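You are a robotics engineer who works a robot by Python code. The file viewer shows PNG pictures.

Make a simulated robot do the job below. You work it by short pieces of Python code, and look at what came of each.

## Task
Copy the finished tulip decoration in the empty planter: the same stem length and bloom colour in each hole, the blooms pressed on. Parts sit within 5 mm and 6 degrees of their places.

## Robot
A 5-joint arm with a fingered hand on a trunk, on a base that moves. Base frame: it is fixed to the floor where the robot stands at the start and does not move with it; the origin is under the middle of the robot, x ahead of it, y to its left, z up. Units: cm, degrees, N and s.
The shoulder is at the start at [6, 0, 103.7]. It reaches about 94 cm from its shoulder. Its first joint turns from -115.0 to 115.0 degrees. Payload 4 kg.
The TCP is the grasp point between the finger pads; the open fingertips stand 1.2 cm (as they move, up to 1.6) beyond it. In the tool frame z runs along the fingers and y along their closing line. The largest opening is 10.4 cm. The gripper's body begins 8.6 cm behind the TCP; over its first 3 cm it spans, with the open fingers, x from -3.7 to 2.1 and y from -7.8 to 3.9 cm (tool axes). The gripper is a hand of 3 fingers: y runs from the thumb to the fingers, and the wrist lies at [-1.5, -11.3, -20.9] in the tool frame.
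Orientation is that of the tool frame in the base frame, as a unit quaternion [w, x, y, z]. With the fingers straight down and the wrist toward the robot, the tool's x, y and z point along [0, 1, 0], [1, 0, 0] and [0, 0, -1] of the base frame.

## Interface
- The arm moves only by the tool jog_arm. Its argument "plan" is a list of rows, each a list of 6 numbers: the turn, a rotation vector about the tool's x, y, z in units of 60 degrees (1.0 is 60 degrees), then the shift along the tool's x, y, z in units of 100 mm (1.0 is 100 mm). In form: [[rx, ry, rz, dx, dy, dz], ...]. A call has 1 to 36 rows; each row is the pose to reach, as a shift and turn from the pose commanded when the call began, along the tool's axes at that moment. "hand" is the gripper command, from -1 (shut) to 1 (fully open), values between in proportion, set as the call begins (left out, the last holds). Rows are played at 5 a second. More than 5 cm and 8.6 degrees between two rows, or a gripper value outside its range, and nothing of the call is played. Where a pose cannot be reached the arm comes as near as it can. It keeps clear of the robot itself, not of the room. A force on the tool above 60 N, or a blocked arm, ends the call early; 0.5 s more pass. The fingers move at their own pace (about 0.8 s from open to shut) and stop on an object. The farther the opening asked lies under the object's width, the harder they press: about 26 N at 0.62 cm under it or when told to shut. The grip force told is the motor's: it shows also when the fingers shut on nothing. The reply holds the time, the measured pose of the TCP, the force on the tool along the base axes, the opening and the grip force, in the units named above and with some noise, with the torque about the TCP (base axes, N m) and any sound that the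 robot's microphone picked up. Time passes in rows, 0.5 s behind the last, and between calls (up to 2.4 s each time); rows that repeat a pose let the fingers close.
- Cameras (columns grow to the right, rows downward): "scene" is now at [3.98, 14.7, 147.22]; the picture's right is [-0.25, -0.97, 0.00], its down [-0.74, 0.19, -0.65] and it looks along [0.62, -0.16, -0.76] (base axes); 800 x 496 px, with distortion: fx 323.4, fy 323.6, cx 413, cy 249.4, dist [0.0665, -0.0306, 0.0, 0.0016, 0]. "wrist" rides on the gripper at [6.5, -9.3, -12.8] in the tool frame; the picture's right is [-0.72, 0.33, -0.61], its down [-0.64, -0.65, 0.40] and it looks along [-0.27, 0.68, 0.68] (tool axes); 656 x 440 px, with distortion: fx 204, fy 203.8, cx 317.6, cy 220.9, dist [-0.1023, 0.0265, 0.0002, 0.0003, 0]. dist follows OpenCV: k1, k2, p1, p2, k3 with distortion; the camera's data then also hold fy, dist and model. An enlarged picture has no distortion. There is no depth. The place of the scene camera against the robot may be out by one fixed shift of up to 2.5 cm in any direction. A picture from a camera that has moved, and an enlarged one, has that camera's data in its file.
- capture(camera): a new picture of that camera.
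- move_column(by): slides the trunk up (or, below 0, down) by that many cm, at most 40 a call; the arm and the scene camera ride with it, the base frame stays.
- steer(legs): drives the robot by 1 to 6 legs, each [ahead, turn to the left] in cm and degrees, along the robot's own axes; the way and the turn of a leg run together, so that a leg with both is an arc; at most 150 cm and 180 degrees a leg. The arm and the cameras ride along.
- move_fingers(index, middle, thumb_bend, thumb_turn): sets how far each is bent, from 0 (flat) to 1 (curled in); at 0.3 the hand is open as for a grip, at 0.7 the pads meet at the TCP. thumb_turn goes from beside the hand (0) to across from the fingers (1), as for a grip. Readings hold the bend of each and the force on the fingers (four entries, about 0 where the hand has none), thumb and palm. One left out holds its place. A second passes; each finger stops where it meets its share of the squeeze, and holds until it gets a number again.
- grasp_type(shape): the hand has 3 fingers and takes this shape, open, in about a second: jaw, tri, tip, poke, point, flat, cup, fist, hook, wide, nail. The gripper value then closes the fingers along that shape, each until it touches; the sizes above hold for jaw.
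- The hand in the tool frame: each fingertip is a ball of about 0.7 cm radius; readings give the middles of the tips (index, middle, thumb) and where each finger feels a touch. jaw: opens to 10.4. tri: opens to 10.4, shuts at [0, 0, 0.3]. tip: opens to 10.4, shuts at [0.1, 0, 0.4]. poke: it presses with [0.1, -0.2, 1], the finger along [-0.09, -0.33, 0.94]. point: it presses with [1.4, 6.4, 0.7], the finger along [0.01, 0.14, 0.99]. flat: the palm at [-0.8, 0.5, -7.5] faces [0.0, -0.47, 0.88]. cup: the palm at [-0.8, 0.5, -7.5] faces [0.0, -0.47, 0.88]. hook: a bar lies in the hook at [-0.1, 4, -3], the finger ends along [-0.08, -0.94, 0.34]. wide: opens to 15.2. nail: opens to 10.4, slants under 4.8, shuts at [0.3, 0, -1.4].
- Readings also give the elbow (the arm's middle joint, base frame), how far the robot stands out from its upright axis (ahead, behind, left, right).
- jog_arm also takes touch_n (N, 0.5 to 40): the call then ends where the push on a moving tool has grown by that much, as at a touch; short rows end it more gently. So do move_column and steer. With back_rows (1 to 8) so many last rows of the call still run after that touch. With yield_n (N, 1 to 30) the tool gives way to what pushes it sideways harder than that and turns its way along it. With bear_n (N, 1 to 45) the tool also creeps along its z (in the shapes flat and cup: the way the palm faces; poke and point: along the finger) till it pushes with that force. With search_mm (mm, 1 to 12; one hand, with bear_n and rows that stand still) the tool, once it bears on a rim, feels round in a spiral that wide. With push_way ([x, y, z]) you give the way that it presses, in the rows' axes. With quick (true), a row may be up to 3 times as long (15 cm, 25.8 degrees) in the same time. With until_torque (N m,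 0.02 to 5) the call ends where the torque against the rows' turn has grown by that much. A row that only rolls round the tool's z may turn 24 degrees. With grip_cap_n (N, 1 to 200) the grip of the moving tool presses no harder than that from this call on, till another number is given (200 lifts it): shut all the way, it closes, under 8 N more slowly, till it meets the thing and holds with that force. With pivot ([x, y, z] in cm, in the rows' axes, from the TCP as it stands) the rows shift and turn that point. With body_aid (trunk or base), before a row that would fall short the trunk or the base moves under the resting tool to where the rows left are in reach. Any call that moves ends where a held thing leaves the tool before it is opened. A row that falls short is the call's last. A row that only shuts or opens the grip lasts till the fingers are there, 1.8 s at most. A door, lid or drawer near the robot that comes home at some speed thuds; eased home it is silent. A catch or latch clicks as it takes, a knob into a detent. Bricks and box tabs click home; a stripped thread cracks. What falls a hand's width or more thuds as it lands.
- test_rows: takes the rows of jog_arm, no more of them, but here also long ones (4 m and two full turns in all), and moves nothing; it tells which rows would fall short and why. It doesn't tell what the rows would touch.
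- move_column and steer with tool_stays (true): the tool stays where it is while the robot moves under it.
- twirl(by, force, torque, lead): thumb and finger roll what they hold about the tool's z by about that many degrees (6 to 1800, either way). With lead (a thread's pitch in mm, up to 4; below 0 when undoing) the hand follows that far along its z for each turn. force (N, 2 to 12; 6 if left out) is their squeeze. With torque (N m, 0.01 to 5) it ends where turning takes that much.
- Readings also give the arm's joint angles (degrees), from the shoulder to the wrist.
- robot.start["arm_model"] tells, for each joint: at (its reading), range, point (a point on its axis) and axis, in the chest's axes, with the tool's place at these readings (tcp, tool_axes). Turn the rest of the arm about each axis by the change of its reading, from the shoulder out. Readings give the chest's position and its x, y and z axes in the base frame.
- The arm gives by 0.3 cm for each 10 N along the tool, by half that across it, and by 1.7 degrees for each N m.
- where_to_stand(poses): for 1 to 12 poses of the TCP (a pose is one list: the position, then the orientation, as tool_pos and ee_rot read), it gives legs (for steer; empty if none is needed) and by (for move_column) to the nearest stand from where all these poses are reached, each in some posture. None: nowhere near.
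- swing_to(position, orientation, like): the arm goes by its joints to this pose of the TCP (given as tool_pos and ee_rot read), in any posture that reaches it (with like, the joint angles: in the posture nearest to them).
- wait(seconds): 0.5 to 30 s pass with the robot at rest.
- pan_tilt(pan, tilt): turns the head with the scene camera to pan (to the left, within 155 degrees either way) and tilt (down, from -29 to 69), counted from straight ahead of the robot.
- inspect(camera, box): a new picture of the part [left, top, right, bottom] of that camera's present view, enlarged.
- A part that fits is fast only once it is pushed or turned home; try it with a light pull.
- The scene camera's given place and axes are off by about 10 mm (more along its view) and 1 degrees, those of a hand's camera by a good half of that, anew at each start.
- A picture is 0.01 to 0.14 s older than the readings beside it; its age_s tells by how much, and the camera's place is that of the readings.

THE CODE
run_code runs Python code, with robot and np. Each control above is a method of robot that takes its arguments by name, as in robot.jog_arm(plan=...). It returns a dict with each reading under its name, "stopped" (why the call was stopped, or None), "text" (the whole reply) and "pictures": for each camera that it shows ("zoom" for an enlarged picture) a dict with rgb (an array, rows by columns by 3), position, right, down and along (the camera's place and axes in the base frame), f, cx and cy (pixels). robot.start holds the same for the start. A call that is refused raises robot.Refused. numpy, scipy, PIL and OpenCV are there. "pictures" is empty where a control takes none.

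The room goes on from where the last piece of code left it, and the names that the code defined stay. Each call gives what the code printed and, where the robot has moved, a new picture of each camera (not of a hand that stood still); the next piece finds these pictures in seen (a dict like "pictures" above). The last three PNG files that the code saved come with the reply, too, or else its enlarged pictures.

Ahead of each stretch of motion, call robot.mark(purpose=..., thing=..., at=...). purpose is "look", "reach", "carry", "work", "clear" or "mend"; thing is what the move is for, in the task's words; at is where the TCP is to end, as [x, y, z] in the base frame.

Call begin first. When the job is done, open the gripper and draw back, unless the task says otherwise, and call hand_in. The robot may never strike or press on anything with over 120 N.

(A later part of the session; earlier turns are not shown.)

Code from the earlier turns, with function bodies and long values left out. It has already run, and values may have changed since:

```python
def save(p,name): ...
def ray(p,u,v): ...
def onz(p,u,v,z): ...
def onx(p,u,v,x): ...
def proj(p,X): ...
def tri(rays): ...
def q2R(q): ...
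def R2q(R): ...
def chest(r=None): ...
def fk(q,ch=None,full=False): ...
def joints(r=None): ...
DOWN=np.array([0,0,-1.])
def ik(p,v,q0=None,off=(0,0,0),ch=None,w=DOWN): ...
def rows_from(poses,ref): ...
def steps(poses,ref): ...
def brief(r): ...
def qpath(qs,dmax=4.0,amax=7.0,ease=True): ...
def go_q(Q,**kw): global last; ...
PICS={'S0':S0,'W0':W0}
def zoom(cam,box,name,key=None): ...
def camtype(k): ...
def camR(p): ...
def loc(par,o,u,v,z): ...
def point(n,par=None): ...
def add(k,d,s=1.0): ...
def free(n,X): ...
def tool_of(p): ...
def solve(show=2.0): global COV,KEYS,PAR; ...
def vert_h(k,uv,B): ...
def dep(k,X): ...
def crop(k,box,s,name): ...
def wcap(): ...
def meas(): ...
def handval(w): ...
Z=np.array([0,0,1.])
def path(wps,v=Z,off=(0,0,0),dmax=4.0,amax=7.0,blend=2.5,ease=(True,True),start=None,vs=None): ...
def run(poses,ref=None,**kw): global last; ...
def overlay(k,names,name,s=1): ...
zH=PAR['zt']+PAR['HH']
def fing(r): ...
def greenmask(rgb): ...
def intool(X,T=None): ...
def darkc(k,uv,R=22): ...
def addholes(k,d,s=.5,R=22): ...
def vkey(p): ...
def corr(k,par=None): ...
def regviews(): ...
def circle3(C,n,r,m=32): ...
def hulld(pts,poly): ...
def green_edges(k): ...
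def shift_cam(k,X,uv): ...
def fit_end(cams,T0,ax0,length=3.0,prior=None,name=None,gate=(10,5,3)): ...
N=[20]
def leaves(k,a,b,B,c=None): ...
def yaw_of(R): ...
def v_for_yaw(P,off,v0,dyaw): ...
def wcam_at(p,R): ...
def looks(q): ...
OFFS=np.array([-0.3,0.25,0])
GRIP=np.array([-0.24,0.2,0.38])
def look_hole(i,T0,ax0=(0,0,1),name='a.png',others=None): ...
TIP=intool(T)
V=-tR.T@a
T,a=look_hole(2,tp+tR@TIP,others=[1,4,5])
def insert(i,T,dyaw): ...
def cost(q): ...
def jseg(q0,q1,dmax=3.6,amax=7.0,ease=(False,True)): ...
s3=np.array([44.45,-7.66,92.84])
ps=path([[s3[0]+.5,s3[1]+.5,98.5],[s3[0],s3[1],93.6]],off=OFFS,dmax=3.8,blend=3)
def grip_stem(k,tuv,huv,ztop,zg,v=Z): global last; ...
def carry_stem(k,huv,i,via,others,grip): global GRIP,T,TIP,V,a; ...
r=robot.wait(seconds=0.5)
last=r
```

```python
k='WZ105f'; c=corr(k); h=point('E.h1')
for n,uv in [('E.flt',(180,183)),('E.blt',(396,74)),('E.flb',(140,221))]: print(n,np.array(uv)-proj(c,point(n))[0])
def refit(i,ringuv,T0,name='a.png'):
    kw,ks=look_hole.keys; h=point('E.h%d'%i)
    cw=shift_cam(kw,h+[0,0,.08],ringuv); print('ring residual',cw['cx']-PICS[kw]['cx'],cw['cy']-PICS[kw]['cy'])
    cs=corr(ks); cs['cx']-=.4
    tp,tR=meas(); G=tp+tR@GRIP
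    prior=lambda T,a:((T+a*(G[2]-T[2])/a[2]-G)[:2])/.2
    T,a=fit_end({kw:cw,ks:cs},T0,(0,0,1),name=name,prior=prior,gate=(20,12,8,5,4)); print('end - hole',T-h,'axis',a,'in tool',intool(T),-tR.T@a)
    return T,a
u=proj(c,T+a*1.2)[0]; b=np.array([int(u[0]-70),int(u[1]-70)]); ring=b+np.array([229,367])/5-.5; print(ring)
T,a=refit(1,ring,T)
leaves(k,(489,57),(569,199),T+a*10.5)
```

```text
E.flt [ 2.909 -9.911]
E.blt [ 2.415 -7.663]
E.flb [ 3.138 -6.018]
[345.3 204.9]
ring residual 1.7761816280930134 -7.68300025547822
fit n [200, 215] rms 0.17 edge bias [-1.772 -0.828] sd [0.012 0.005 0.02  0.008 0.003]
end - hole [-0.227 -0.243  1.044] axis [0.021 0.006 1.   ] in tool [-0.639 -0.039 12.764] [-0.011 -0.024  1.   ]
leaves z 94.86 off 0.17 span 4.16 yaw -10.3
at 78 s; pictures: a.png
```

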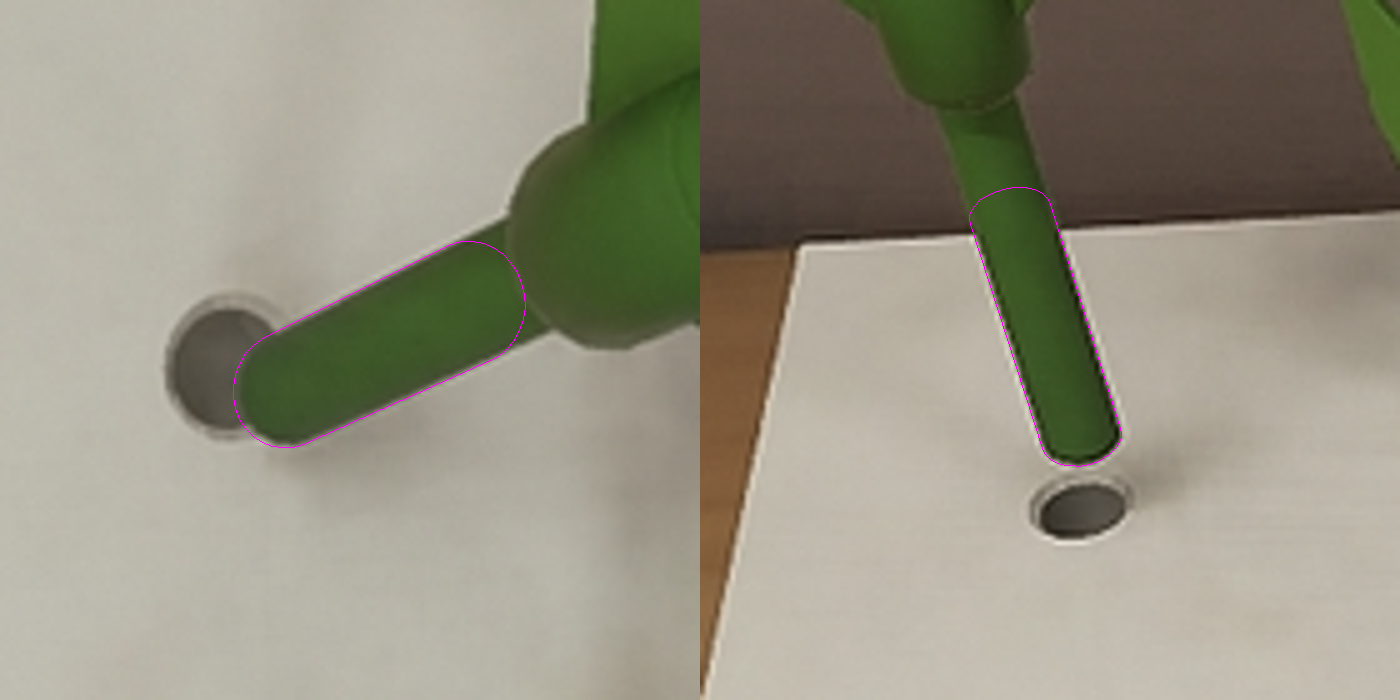

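```python
def to_mouth(i,T,a,others):
    global TIP,V
    h=point('E.h%d'%i); tp,tR=meas(); TIP=intool(T); V=0.7*(-tR.T@a)+0.3*(tR.T@DOWN)
    ps=path([h+[0,0,max(.5,(T[2]-h[2])*.65)],h+[0,0,.33]],v=V,off=TIP,dmax=.6,blend=.2)
    r=run(ps); fing(r)
    tp,tR=meas(); print('expected',tp+tR@TIP-h); return look_hole(i,tp+tR@TIP,others=others)
T,a=to_mouth(1,T,a,[4,5])
kw=look_hole.keys[0]; print(proj(corr(kw),h+[0,0,.08])); u=proj(corr(kw),h)[0].astype(int); print(u-40); crop(kw,(u[0]-40,u[1]-40,u[0]+40,u[1]+40),10,'c.png')
```

```text
t 78.3 stopped None | pos [80.36, 24.97, 95.63] F [-0.3, 0.8, 0.3] M [0.0, -0.01, 0.0] w 0.0 gf 2.6 q [-17.4  59.5  38.8  43.8   0.9] ff [1.9, 2.7, 0.1, 0.1, 2.6, 0.0]
  meas [80.506 24.799 95.706] miss [-0.014 -0.246 -0.084] rot miss [-0.192 -0.01  -0.013]
t 78.3 w 0.0 gf 2.6 ff [1.9, 2.7, 0.1, 0.1, 2.6, 0.0] [0.7, 0.7, 0.7, 1.0] [[0.66, 0.45, 0.39], [-1.16, 0.52, 0.44], [-0.03, -0.68, 0.3]] [[0.11, 0.25, 0.34], [-0.75, 0.32, 0.49], [-0.22, -0.09, 0.26]]
expected [-0.012 -0.289  0.247]
b.png WZ106f (444, 656, 3) 722.3 573.0 -32.3
c.png Z106 (499, 800, 3) 1806.9 713.0 551.3
WZ106f hole residuals []
Z106 hole residuals []
fit n [176, 206] rms 0.59 edge bias [-2.103 -0.685] sd [0.016 0.006 0.025 0.009 0.003]
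end - hole [ 0.12  -0.085  0.352] axis [-0.062  0.013  0.998] in tool [-0.48   0.148 12.664] [-0.038  0.039  0.999]
[[342.935 211.782]]
[302 172]
at 78 s; pictures: scene, wrist, b.png, a.png, c.png
```

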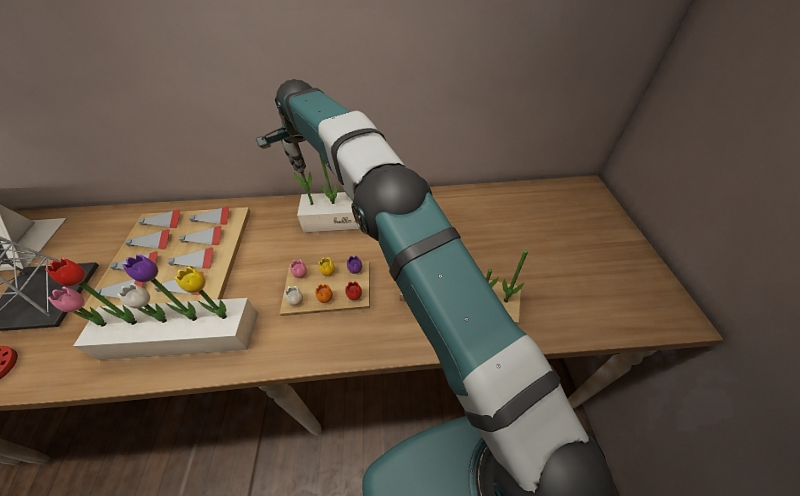

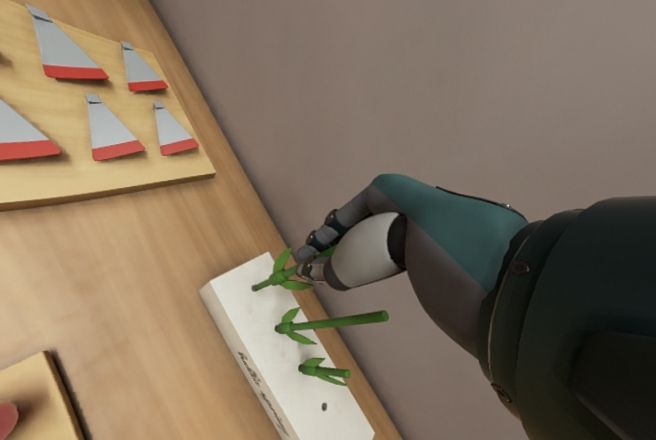

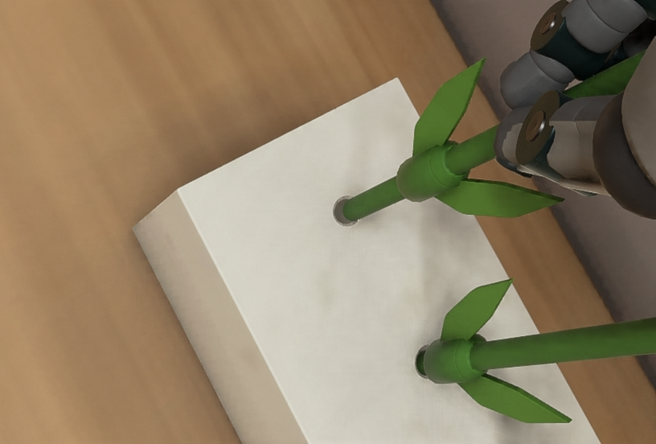

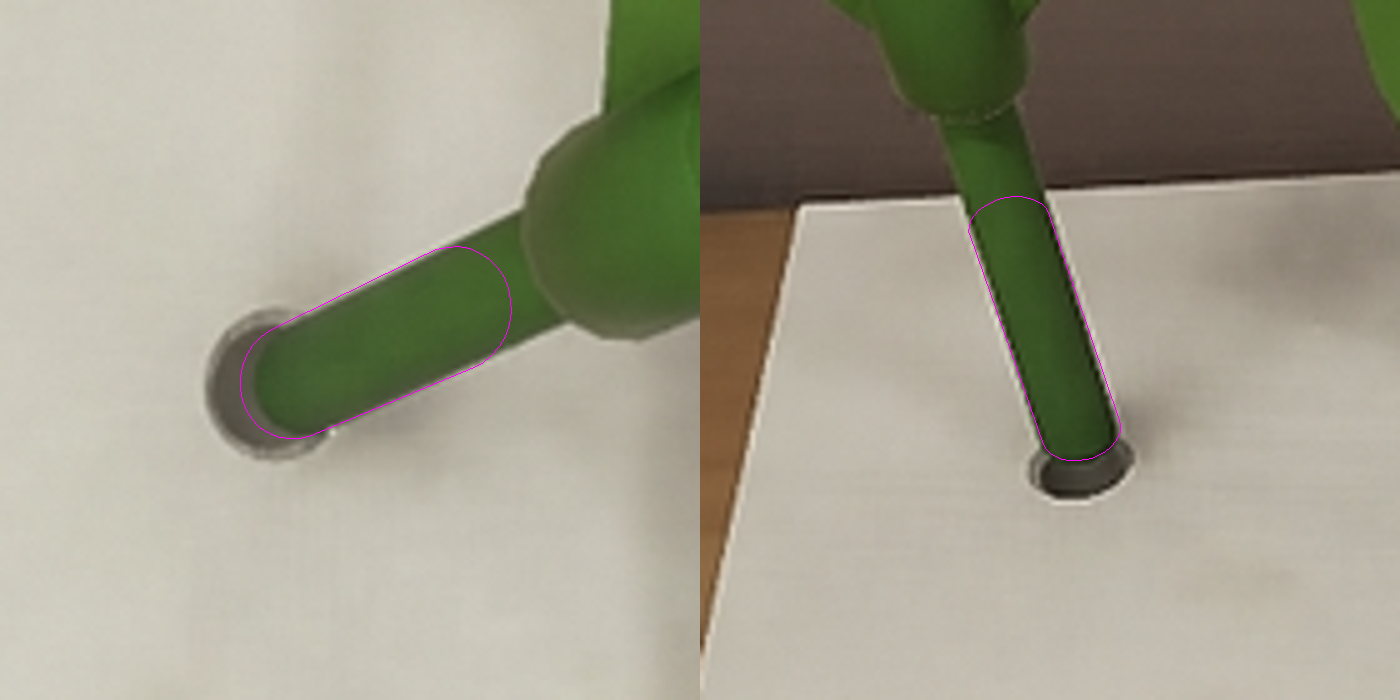

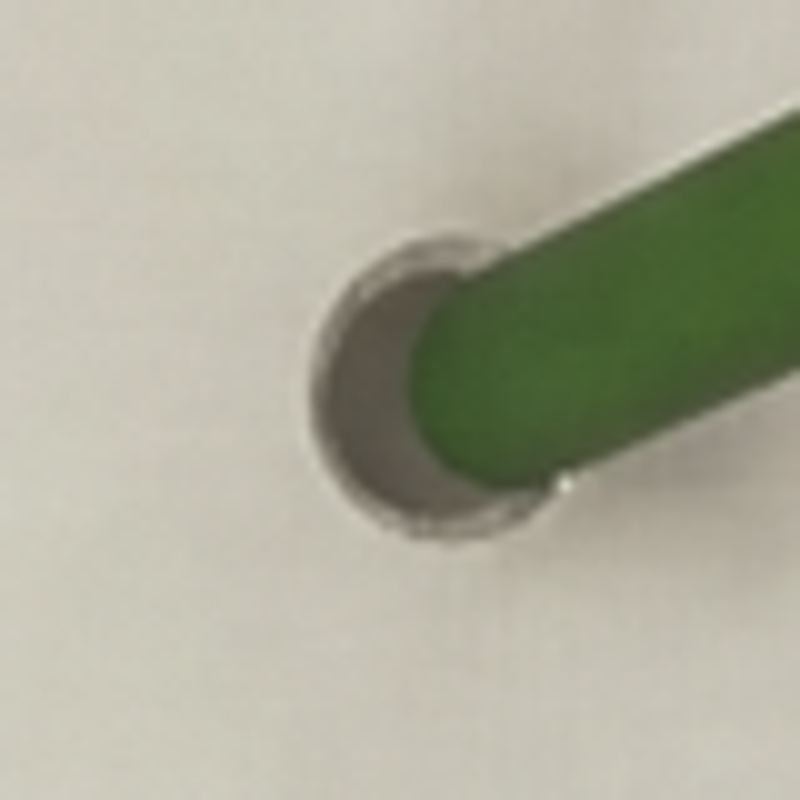

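```python
T,a=refit(1,(346.5,210.5),h+[0,0,.55])
```

```text
ring residual 3.5652022376330024 -1.2821238508927877
fit n [201, 210] rms 0.16 edge bias [-1.766 -0.813] sd [0.013 0.005 0.02  0.008 0.003]
end - hole [ 0.044 -0.065  0.312] axis [ 0.005 -0.001  1.   ] in tool [-0.44   0.081 12.703] [-0.006 -0.021  1.   ]
at 78 s; pictures: a.png
```

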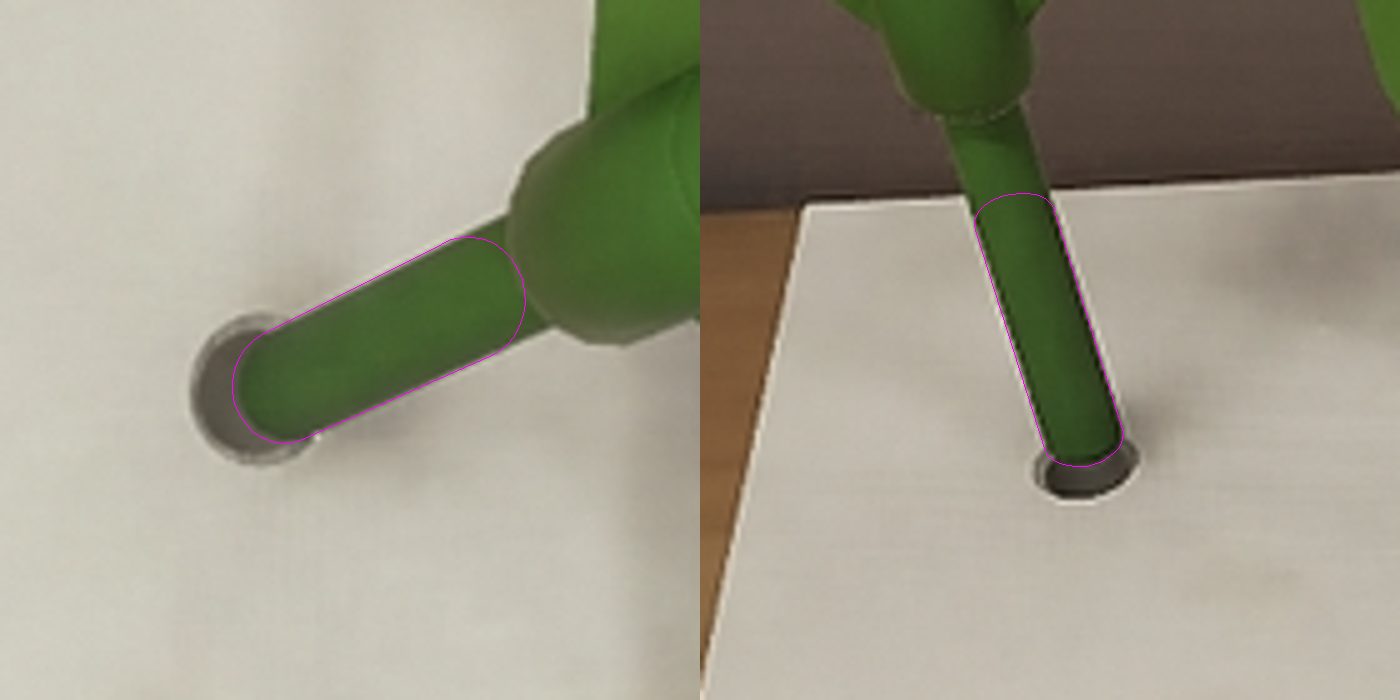

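```python
def release_to(thing,next_thing,rise,via,top,zpre,zg):
    tp,tR=meas(); Vn=tR.T@DOWN; G=tp+tR@OFFS
    robot.mark(purpose='clear',thing=thing,at=[float(x) for x in tp+[0,0,rise]])
    ps=path([G+[0,0,rise]],v=Vn,off=OFFS,dmax=2.6,ease=(True,False))
    r=run([(tp,tR)]*2+ps,hand=handval(2.3))
    robot.mark(purpose='reach',thing=next_thing,at=[float(top[0]),float(top[1]),zg])
    ps=path(via+[[top[0],top[1],zpre+4],[top[0],top[1],zpre]],off=OFFS,dmax=3.8,blend=[4]*len(via)+[2.0],ease=(False,True))
    print(path.Q.min(0),path.Q.max(0))
    r=run(ps); fing(r)
    N[0]+=1; k='WZ%df'%N[0]; zoom('wrist',[215,195,365,325],'a.png',k); zoom('scene',[280,135,423,230],'b.png','Z%d'%N[0])
z0=meas()[0][2]; dz=T[2]-h[2]
insert(1,T,0)
print(z0-meas()[0][2]-dz)
```

```text
t 81.4 stopped stopped in row 12: the force on the tool changed by as much as was asked; the commanded pose now lies on the row's line, as far along as the tool got | pos [80.42, 25.15, 91.31] F [-0.8, 0.0, -0.1] M [0.01, -0.01, -0.02] w 0.0 gf 1.8 q [-17.5  60.9  43.2  37.9   1. ] ff [2.4, 3.5, 0.0, 0.1, 2.6, 0.1]
  meas [80.43  25.054 91.353] miss [-0.031  0.191  0.209] rot miss [ 0.171  0.065 -0.178]
t 81.4 w 0.0 gf 1.8 ff [2.4, 3.5, 0.0, 0.1, 2.6, 0.1] [0.71, 0.7, 0.7, 1.0] [[0.6, 0.35, 0.4], [-1.16, 0.52, 0.44], [-0.03, -0.68, 0.3]] [[0.14, 0.34, 0.41], [-0.59, 0.41, 0.36], [-0.2, -0.07, 0.28]]
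depth -4.041820388138959
a.png WZ107f (444, 656, 3) 740.3 461.2 7.0
b.png Z107 (499, 800, 3) 1713.2 722.7 600.8
4.040802108463936
at 81 s; pictures: scene, wrist, a.png, b.png
```

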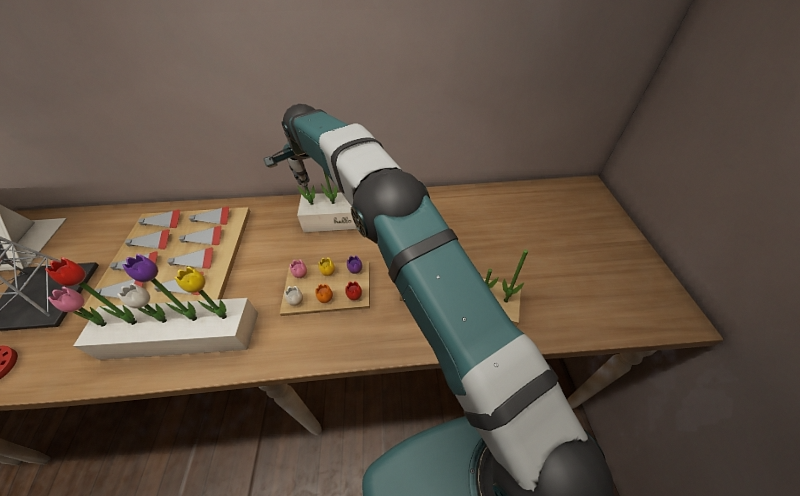

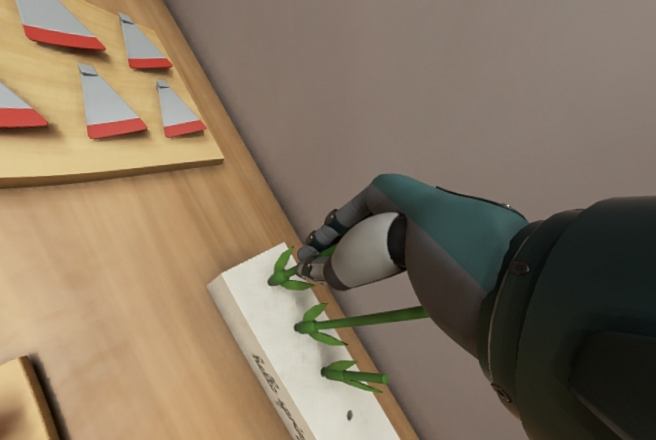

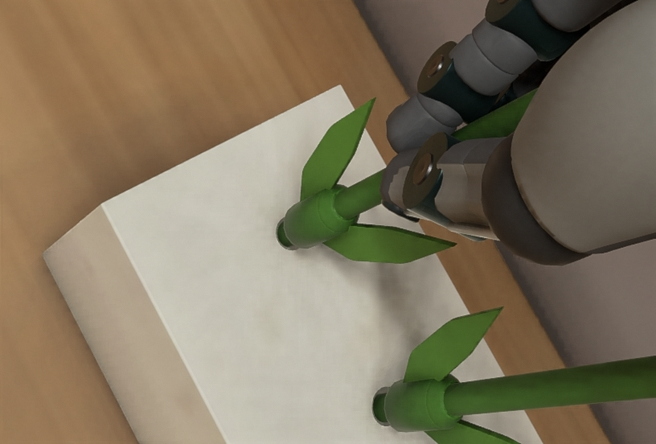

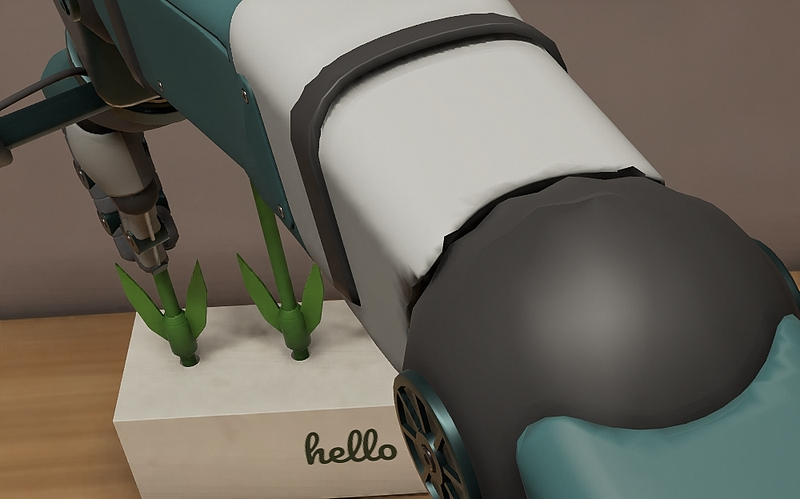

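```python
s5=np.array([39.02,-16.98,96.88]); print(ik(np.array([39.02,-16.98,93.0]),Z,off=OFFS),ik(np.array([41.7,-12.3,87.7]),Z,off=OFFS))
release_to('medium stem','long stem',6.3,[[73,22.3,100.5]],s5,97.7,93.0)
```

```text
(array([ 28.916,  -7.714, 145.928,   4.78 ,  -0.005]), 1.2777295137213003e-09) (array([ 20.688,   2.774, 147.   ,  -6.546,  -0.041]), 0.20332560811087186)
t 83.7 stopped None | pos [80.49, 25.4, 97.67] F [0.2, -0.3, -0.2] M [0.01, 0.01, 0.03] w 2.3 gf 0.0 q [-17.6  59.8  35.   47.1   1.1] ff [0.1, 0.1, 0.1, 0.1, 0.1, 0.1]
  meas [80.363 25.218 97.518] miss [-0.067  0.164 -0.135] rot miss [ 0.052 -0.041 -0.008]
[-17.537 -17.462  52.695  14.885  -0.012] [ 28.929  49.061 142.205  40.674   0.611]
t 87.8 stopped None | pos [39.11, -16.55, 97.6] F [0.4, -0.2, 0.3] M [0.02, 0.04, 0.01] w 2.3 gf 0.1 q [ 28.9 -13.8 142.   15.   -0.3] ff [0.0, 0.1, 0.0, 0.0, 0.1, 0.0]
  meas [ 39.144 -16.641  97.662] miss [ 0.198 -0.044 -0.038] rot miss [-0.171  0.324  0.277]
t 87.8 w 2.3 gf 0.1 ff [0.0, 0.1, 0.0, 0.0, 0.1, 0.0] [0.62, 0.61, 0.61, 1.0] [[0.59, 1.83, 0.36], [-1.13, 1.9, 0.43], [0.02, -1.9, 0.32]] None
a.png WZ108f (444, 656, 3) 664.3 424.0 86.8
b.png Z108 (499, 800, 3) 1713.2 722.7 600.8
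at 88 s; pictures: scene, wrist, a.png, b.png
```

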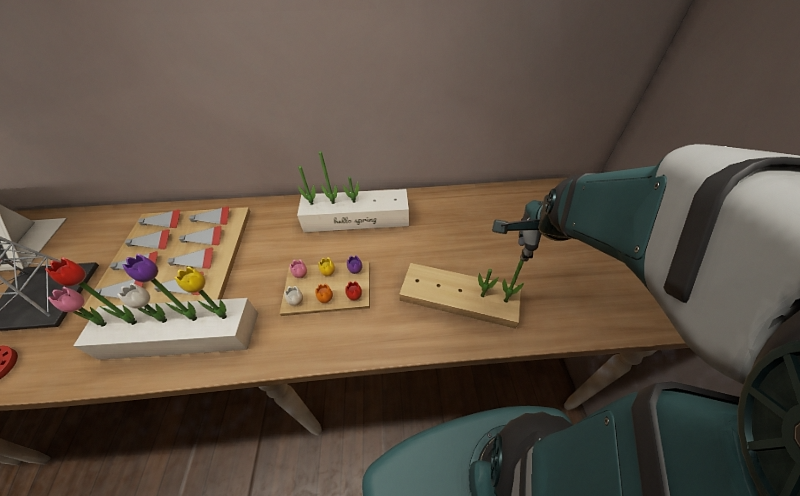

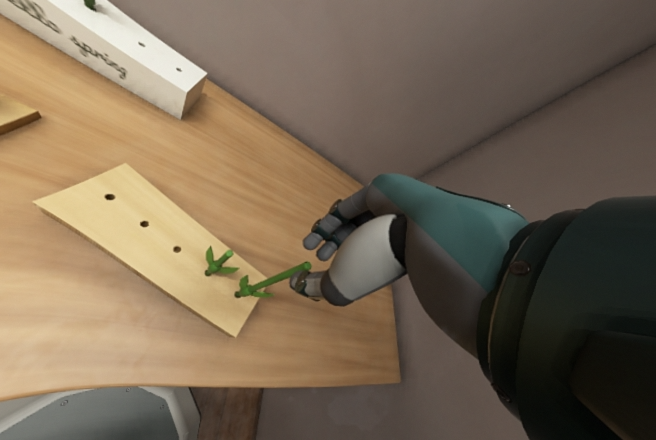

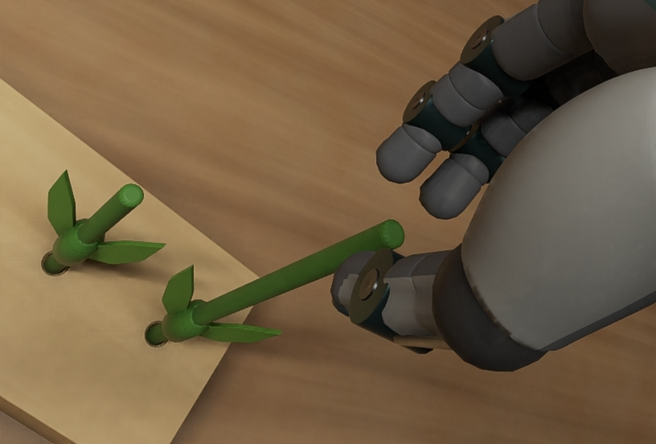

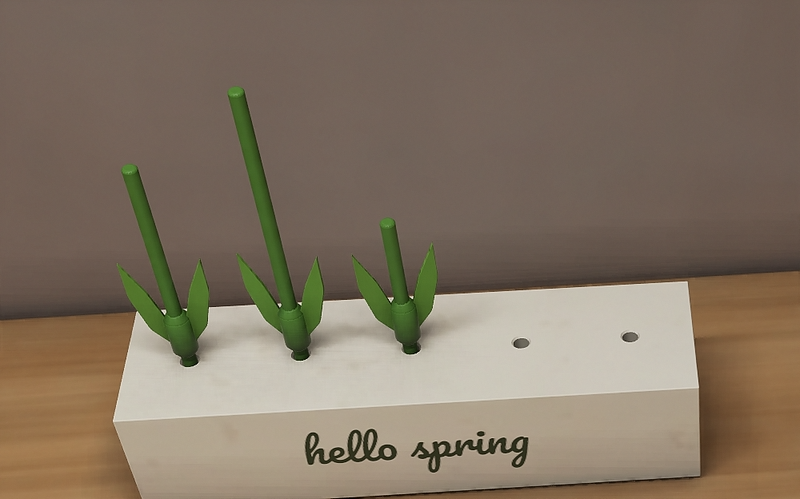

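```python
leaves('Z108',(118,264),(201,258),point('E.h1'))
grip_stem('WZ108f',(392,233.5),(157,333),96.88,93.2)
r=robot.wait(seconds=0.5); last=r; fing(r)
```

```text
leaves z 89.54 off 0.06 span 4.21 yaw -8.4
top [ 38.989 -16.923  96.88 ] hole [ 38.953 -16.932  78.736] in tool [-0.318  0.002  0.784]
[ 28.865  -8.107 145.88    5.225  -0.009]
t 89.7 stopped None | pos [39.25, -16.7, 93.19] F [0.2, -0.1, 0.7] M [0.0, 0.01, -0.01] w 1.4 gf 0.0 q [ 29.   -7.8 145.8   4.7   0.1] ff [0.0, 0.1, 0.0, 0.1, 0.1, 0.0]
  meas [ 39.216 -16.784  93.097] miss [ 0.31  -0.242 -0.103] rot miss [-0.146 -0.35  -0.231]
t 89.7 w 1.4 gf 0.0 ff [0.0, 0.1, 0.0, 0.1, 0.1, 0.0] [0.66, 0.66, 0.64, 1.0] [[0.55, 1.33, 0.46], [-1.13, 1.34, 0.42], [-0.01, -1.5, 0.28]] None
stem in tool [-0.229 -0.105 -3.784]
t 91.7 w 0.09 gf 2.9 ff [2.4, 0.0, 0.1, 0.0, 2.2, 0.0] [0.69, 0.7, 0.69, 1.0] [[0.63, 0.82, 0.37], [-1.16, 0.55, 0.42], [0.04, -1.02, 0.3]] [[0.46, 0.37, 0.38], None, [0.35, -0.42, 0.27]]
a.png WZ109f (444, 656, 3) 664.3 424.0 86.8
t 92.2 w 0.09 gf 2.4 ff [2.2, 0.0, 0.0, 0.0, 2.2, 0.1] [0.69, 0.7, 0.69, 1.0] [[0.63, 0.82, 0.37], [-1.16, 0.55, 0.42], [0.04, -1.02, 0.3]] [[0.54, 0.29, 0.36], None, [0.27, -0.38, 0.34]]
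at 92 s; pictures: scene, wrist, a.png
```

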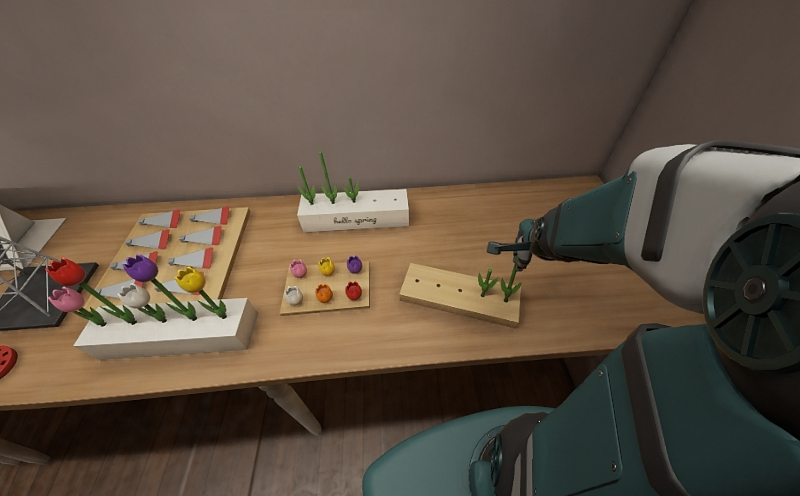

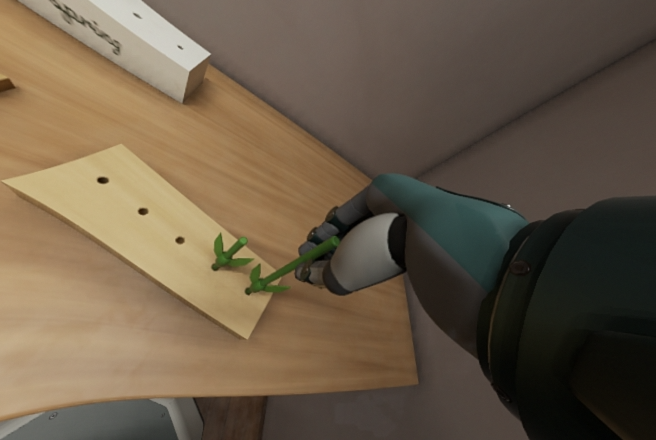

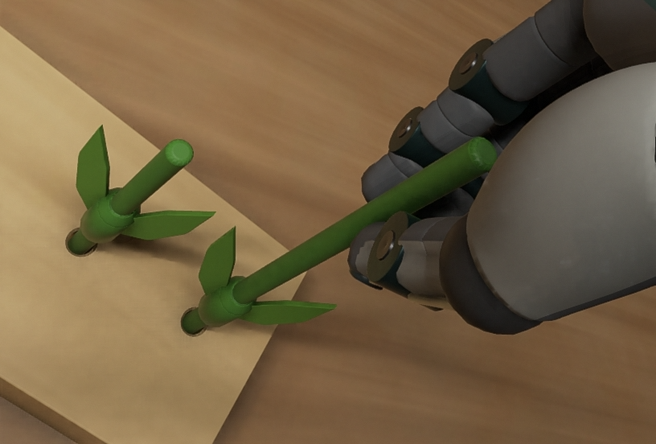

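```python
robot.mark(purpose='mend',thing='long stem (into the finger groove)',at=[39.2,-16.1,93.1])
c=corr('WZ109f'); print(intool(onz(c,482,154,96.88)),intool(onz(c,194,321,zH)))
r=robot.jog_arm(plan=[[0,0,0,0,0,0],[0,0,0,.03,-.015,0],[0,0,0,.06,-.03,0]],hand=handval(1.5)); last=r; brief(r); fing(r)
zoom('wrist',[215,195,365,325],'a.png','WZ110f'); print(meas()[0])
```

```text
[ 0.68  -0.021 -3.812] [-0.287 -0.169 14.331]
t 94.6 stopped None | pos [39.17, -15.96, 93.12] F [0.3, 0.0, -0.7] M [-0.02, -0.02, -0.02] w 1.36 gf 0.1 q [ 28.2  -8.3 146.4   4.6   0.7] ff [0.0, 0.0, 0.0, 0.1, 0.0, 0.0]
t 94.6 w 1.36 gf 0.1 ff [0.0, 0.0, 0.0, 0.1, 0.0, 0.0] [0.64, 0.64, 0.65, 1.0] [[0.58, 1.44, 0.33], [-1.11, 1.47, 0.39], [-0.04, -1.5, 0.32]] None
a.png WZ110f (444, 656, 3) 664.3 424.0 86.8
[ 39.152 -16.078  93.207]
at 95 s; pictures: scene, wrist, a.png
```

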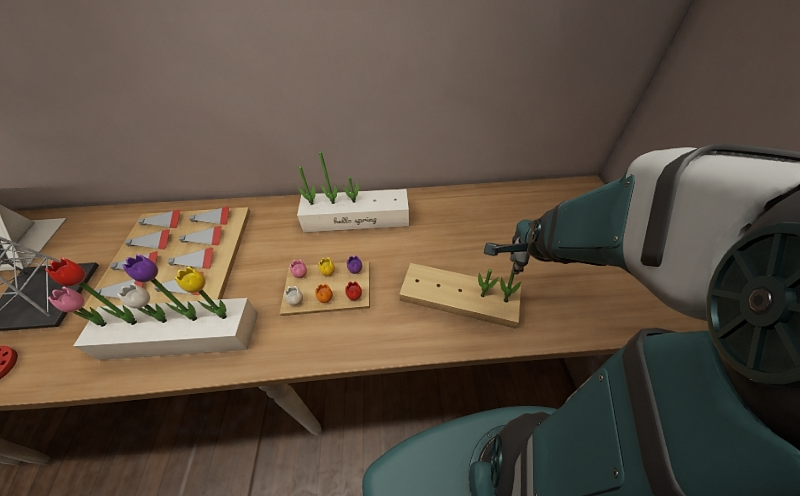

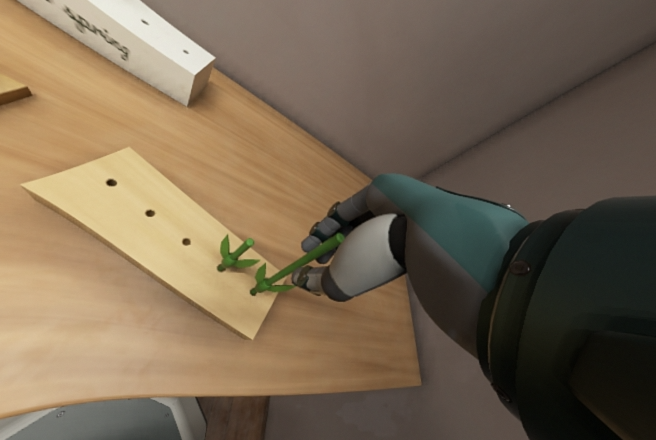

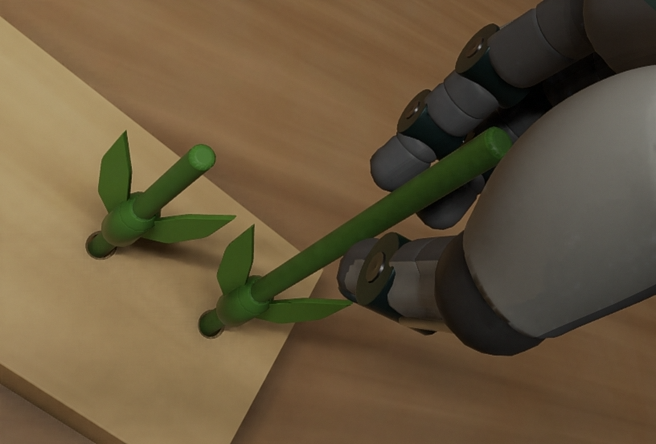

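```python
c=corr('WZ110f'); top=onz(c,498,142,96.85); hole=onz(c,211.5,323.5,zH); tt,ht=intool(top),intool(hole); print(tt,ht, ht+(tt-ht)*(ht[2]-.38)/(ht[2]-tt[2]))
leaves('WZ110f',(253,224),(355,302),hole+(top-hole)*8.4/18.1)
```

```text
[ 0.286  0.775 -3.637] [-1.     0.178 14.465] [0.001 0.642 0.38 ]
leaves z 87.20 off 0.01 span 4.37 yaw -29.8
at 95 s; pictures: none, as the robot has not moved
```

```python
robot.mark(purpose='reach',thing='long stem',at=[39.5,-15.9,93.2])
r=robot.jog_arm(plan=[[0,0,0,.035,.028,0]],); last=r; brief(r)
print('stem in tool',intool(hole+(top-hole)*(92.8-zH)/(96.85-zH)))
r=robot.jog_arm(plan=[[0,0,0,0,0,0]]*6,hand=-1,grip_cap_n=2.5); last=r; fing(r)
r=robot.wait(seconds=0.5); last=r; fing(r)
zoom('wrist',[215,195,365,325],'a.png','WZ111f')
```

```text
t 95.2 stopped None | pos [39.54, -15.93, 92.99] F [-0.1, 0.4, 0.3] M [-0.01, -0.01, 0.03] w 1.36 gf 0.0 q [ 27.8  -7.7 145.9   4.4   1. ] ff [0.0, 0.0, 0.0, 0.0, 0.1, 0.0]
stem in tool [-0.243  0.41   0.185]
t 97.1 w 0.03 gf 2.0 ff [1.6, 3.2, 0.1, 0.0, 2.7, 0.0] [0.71, 0.7, 0.7, 1.0] [[0.62, 0.33, 0.33], [-1.14, 0.75, 0.38], [0.06, -0.7, 0.25]] [[-0.02, 0.35, 0.27], [-0.75, 0.47, 0.41], [-0.17, -0.09, 0.3]]
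t 97.6 w 0.03 gf 2.3 ff [1.6, 3.0, 0.0, 0.0, 2.7, 0.0] [0.71, 0.7, 0.7, 1.0] [[0.62, 0.33, 0.33], [-1.14, 0.75, 0.38], [0.06, -0.7, 0.25]] [[-0.04, 0.3, 0.25], [-0.67, 0.55, 0.44], [-0.2, -0.12, 0.25]]
a.png WZ111f (444, 656, 3) 664.3 424.0 86.8
at 98 s; pictures: scene, wrist, a.png
```

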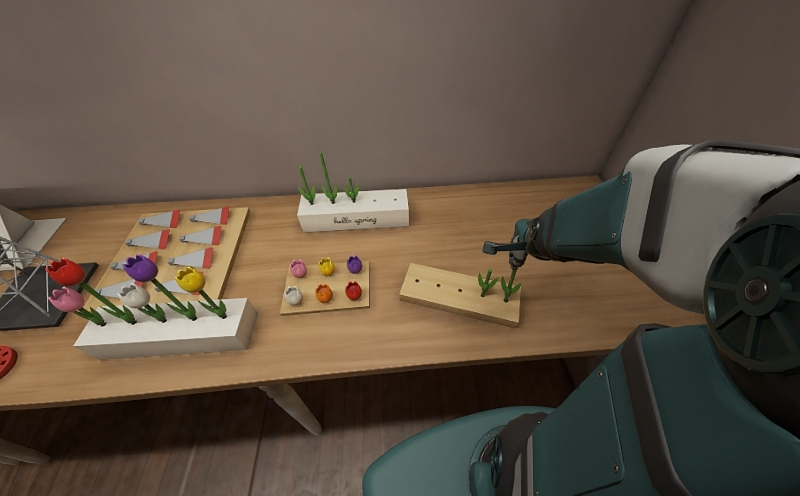

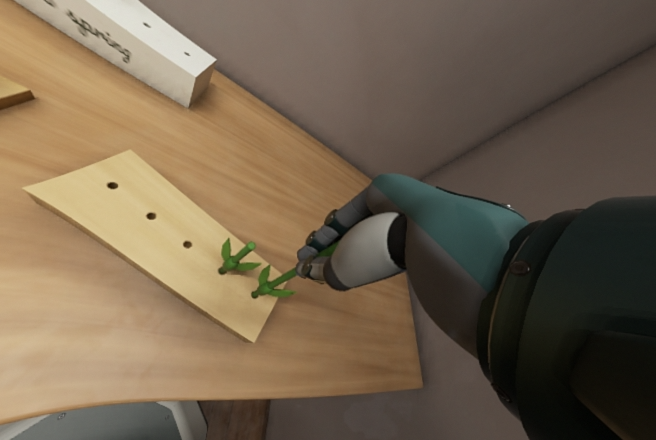

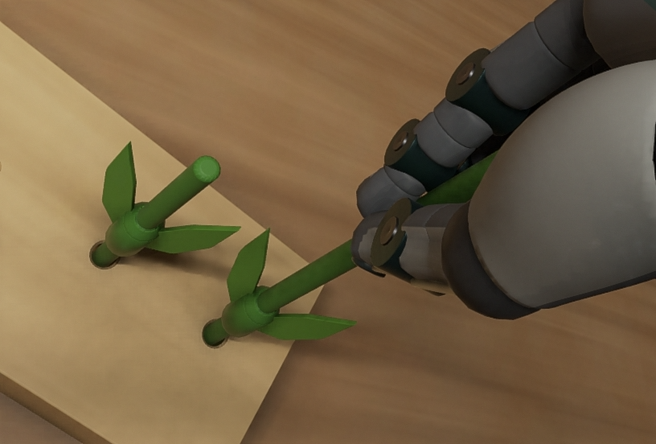

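```python
leaves('WZ111f',(269,228),(357,322),onz(corr('WZ111f'),216,333,zH)*.4+.6*(meas()[0]+meas()[1]@np.array([-.33,.33,0])))
carry_stem.thing='long stem'
carry_stem('WZ111f',(216,333),4,[[47,-16,86],[70,5.0,87]],[5],[-0.33,0.33,0.33])
```

```text
leaves z 87.28 off 0.01 span 4.22 yaw -39.7
[-0.07  -0.046  1.   ] [-1.456 -0.414 16.338]
[ -4.3   -14.672  68.438   6.189   2.41 ] [ 29.152  39.097 145.802  32.636   6.264]
t 101.7 stopped None | pos [77.36, 6.87, 100.41] F [-0.9, -0.2, -0.2] M [0.05, 0.02, 0.0] w 0.03 gf 2.7 q [-4.  38.9 68.5 32.9  6. ] ff [2.1, 3.0, 0.0, 0.1, 2.3, 0.0]
  meas [ 77.343   6.7   100.34 ] miss [ 0.043 -0.496 -0.053] rot miss [-0.255  0.155 -0.16 ]
t 101.7 w 0.03 gf 2.7 ff [2.1, 3.0, 0.0, 0.1, 2.3, 0.0] [0.71, 0.7, 0.7, 1.0] [[0.62, 0.33, 0.33], [-1.14, 0.75, 0.38], [0.21, -0.6, 0.26]] [[0.12, 0.24, 0.36], [-0.74, 0.44, 0.34], [-0.11, 0.0, 0.32]]
expected [-0.003 -0.57   1.248]
b.png WZ110f (444, 656, 3) 710.1 611.1 -66.6
c.png Z110 (499, 800, 3) 1806.9 713.0 551.3
WZ110f hole residuals [[0.8, 0.6]]
Z110 hole residuals [[0.2, -0.0]]
fit n [172, 216] rms 0.26 edge bias [-1.607 -0.813] sd [0.012 0.006 0.022 0.008 0.004]
end - hole [-0.158  0.68   1.13 ] axis [ 0.003 -0.065  0.998] in tool [-0.217 -0.593 16.53 ] [-0.    -0.048  0.999]
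at 102 s; pictures: scene, wrist, b.png, c.png, a.png
```

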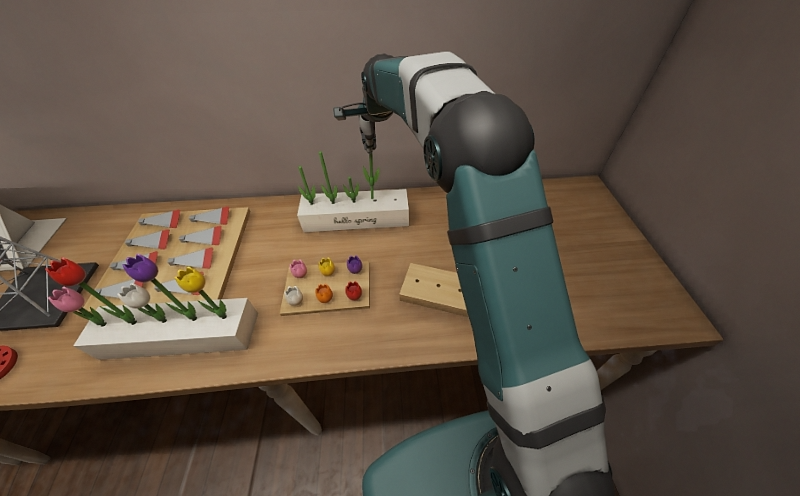

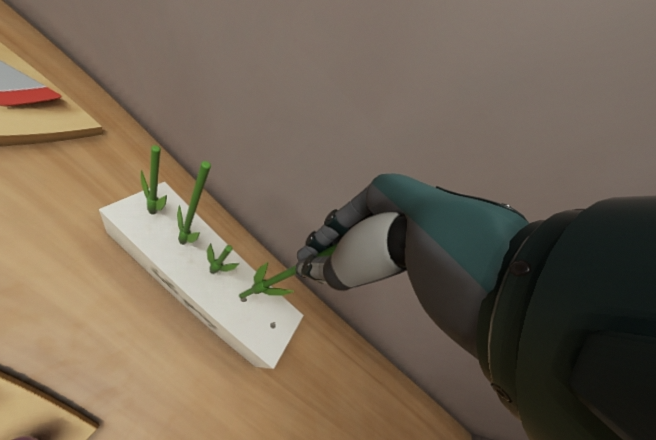

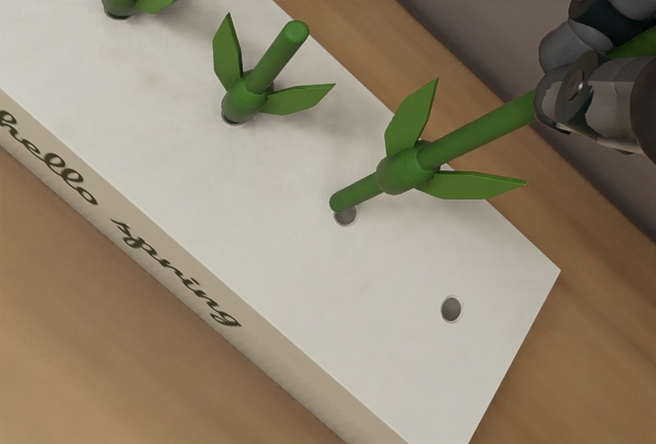

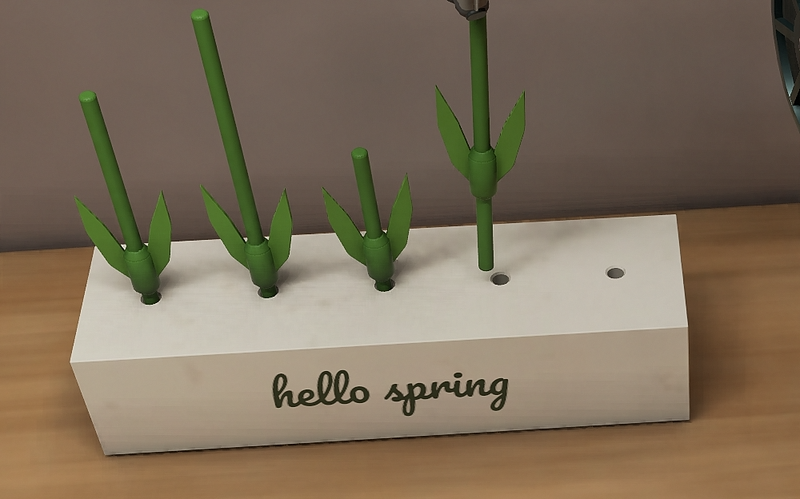

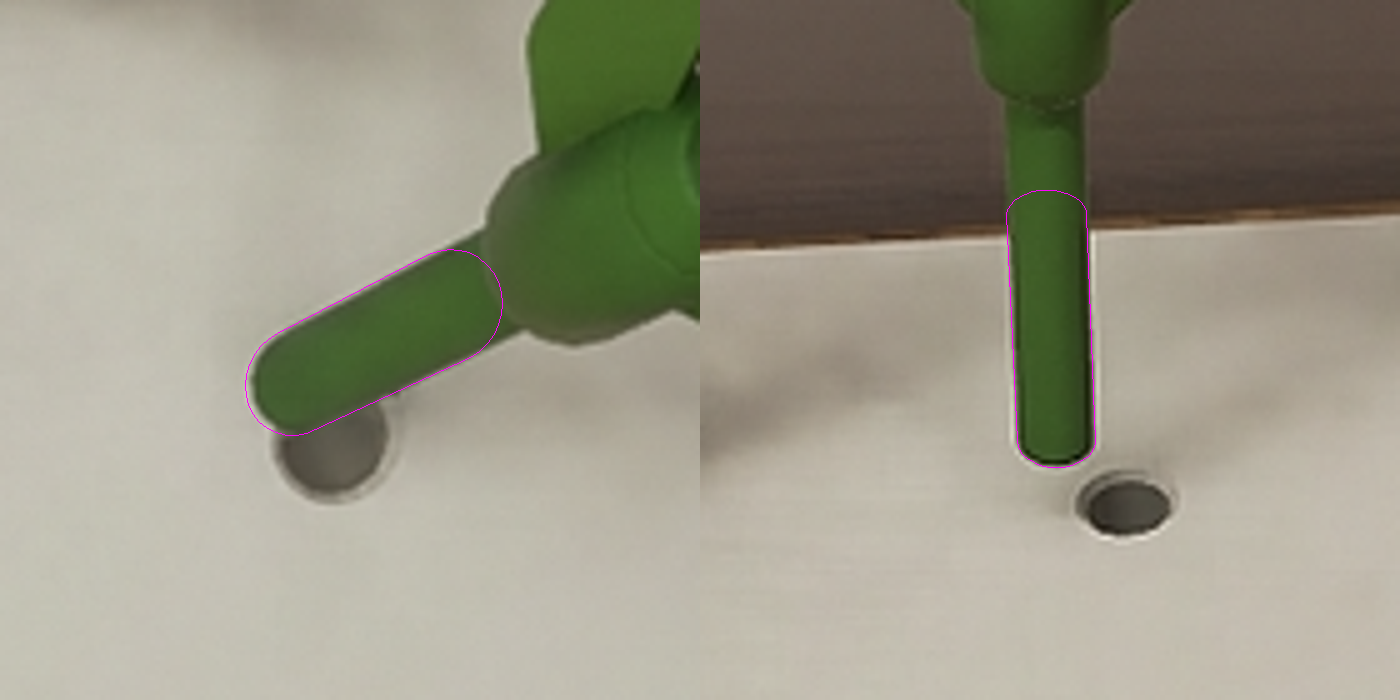

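```python
def to_mouth(i,T,a,others,wt=.9):
    global TIP,V
    h=point('E.h%d'%i); tp,tR=meas(); TIP=intool(T); V=wt*(-tR.T@a)+(1-wt)*(tR.T@DOWN)
    ps=path([h+[0,0,max(.5,(T[2]-h[2])*.65)],h+[0,0,.36]],v=V,off=TIP,dmax=.6,amax=3,blend=.2)
    r=run(ps); fing(r)
    tp,tR=meas(); print('expected',tp+tR@TIP-h); return look_hole(i,h+[0,0,.55],others=others)
h=point('E.h4'); T,a=look_hole(4,T+[0,0,.2],others=[5])
T,a=to_mouth(4,T,a,[5],wt=1)
```

```text
b.png WZ111f (444, 656, 3) 710.1 611.1 -66.6
c.png Z111 (499, 800, 3) 1806.9 713.0 551.3
WZ111f hole residuals [[0.8, 0.6]]
Z111 hole residuals [[0.2, -0.0]]
fit n [172, 215] rms 0.26 edge bias [-1.652 -0.82 ] sd [0.012 0.006 0.022 0.007 0.004]
end - hole [-0.162  0.682  1.133] axis [ 0.004 -0.066  0.998] in tool [-0.216 -0.597 16.526] [ 0.    -0.049  0.999]
t 103.0 stopped None | pos [77.42, 7.54, 99.58] F [-0.2, 1.3, -0.4] M [0.02, 0.0, 0.01] w 0.03 gf 3.0 q [-4.8 39.9 67.9 32.6  0.3] ff [2.0, 3.2, 0.1, 0.1, 2.4, 0.1]
  meas [77.476  7.347 99.643] miss [0.056 0.257 0.056] rot miss [ 0.109  0.247 -0.157]
t 103.0 w 0.03 gf 3.0 ff [2.0, 3.2, 0.1, 0.1, 2.4, 0.1] [0.71, 0.7, 0.7, 1.0] [[0.62, 0.33, 0.33], [-1.14, 0.75, 0.38], [0.21, -0.6, 0.26]] [[0.17, 0.27, 0.28], [-0.73, 0.6, 0.42], [-0.13, 0.03, 0.33]]
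expected [-0.016  0.288  0.415]
b.png WZ112f (444, 656, 3) 710.7 615.0 -63.2
c.png Z112 (499, 800, 3) 1806.9 713.0 551.3
WZ112f hole residuals [[0.5, 0.4]]
Z112 hole residuals [[-0.1, -0.2]]
fit n [175, 212] rms 0.18 edge bias [-1.673 -0.772] sd [0.012 0.006 0.021 0.007 0.003]
end - hole [0.027 0.313 0.314] axis [ 0.011 -0.009  1.   ] in tool [-0.194 -0.556 16.63 ] [ 0.008 -0.055  0.998]
at 103 s; pictures: scene, wrist, b.png, c.png, a.png
```

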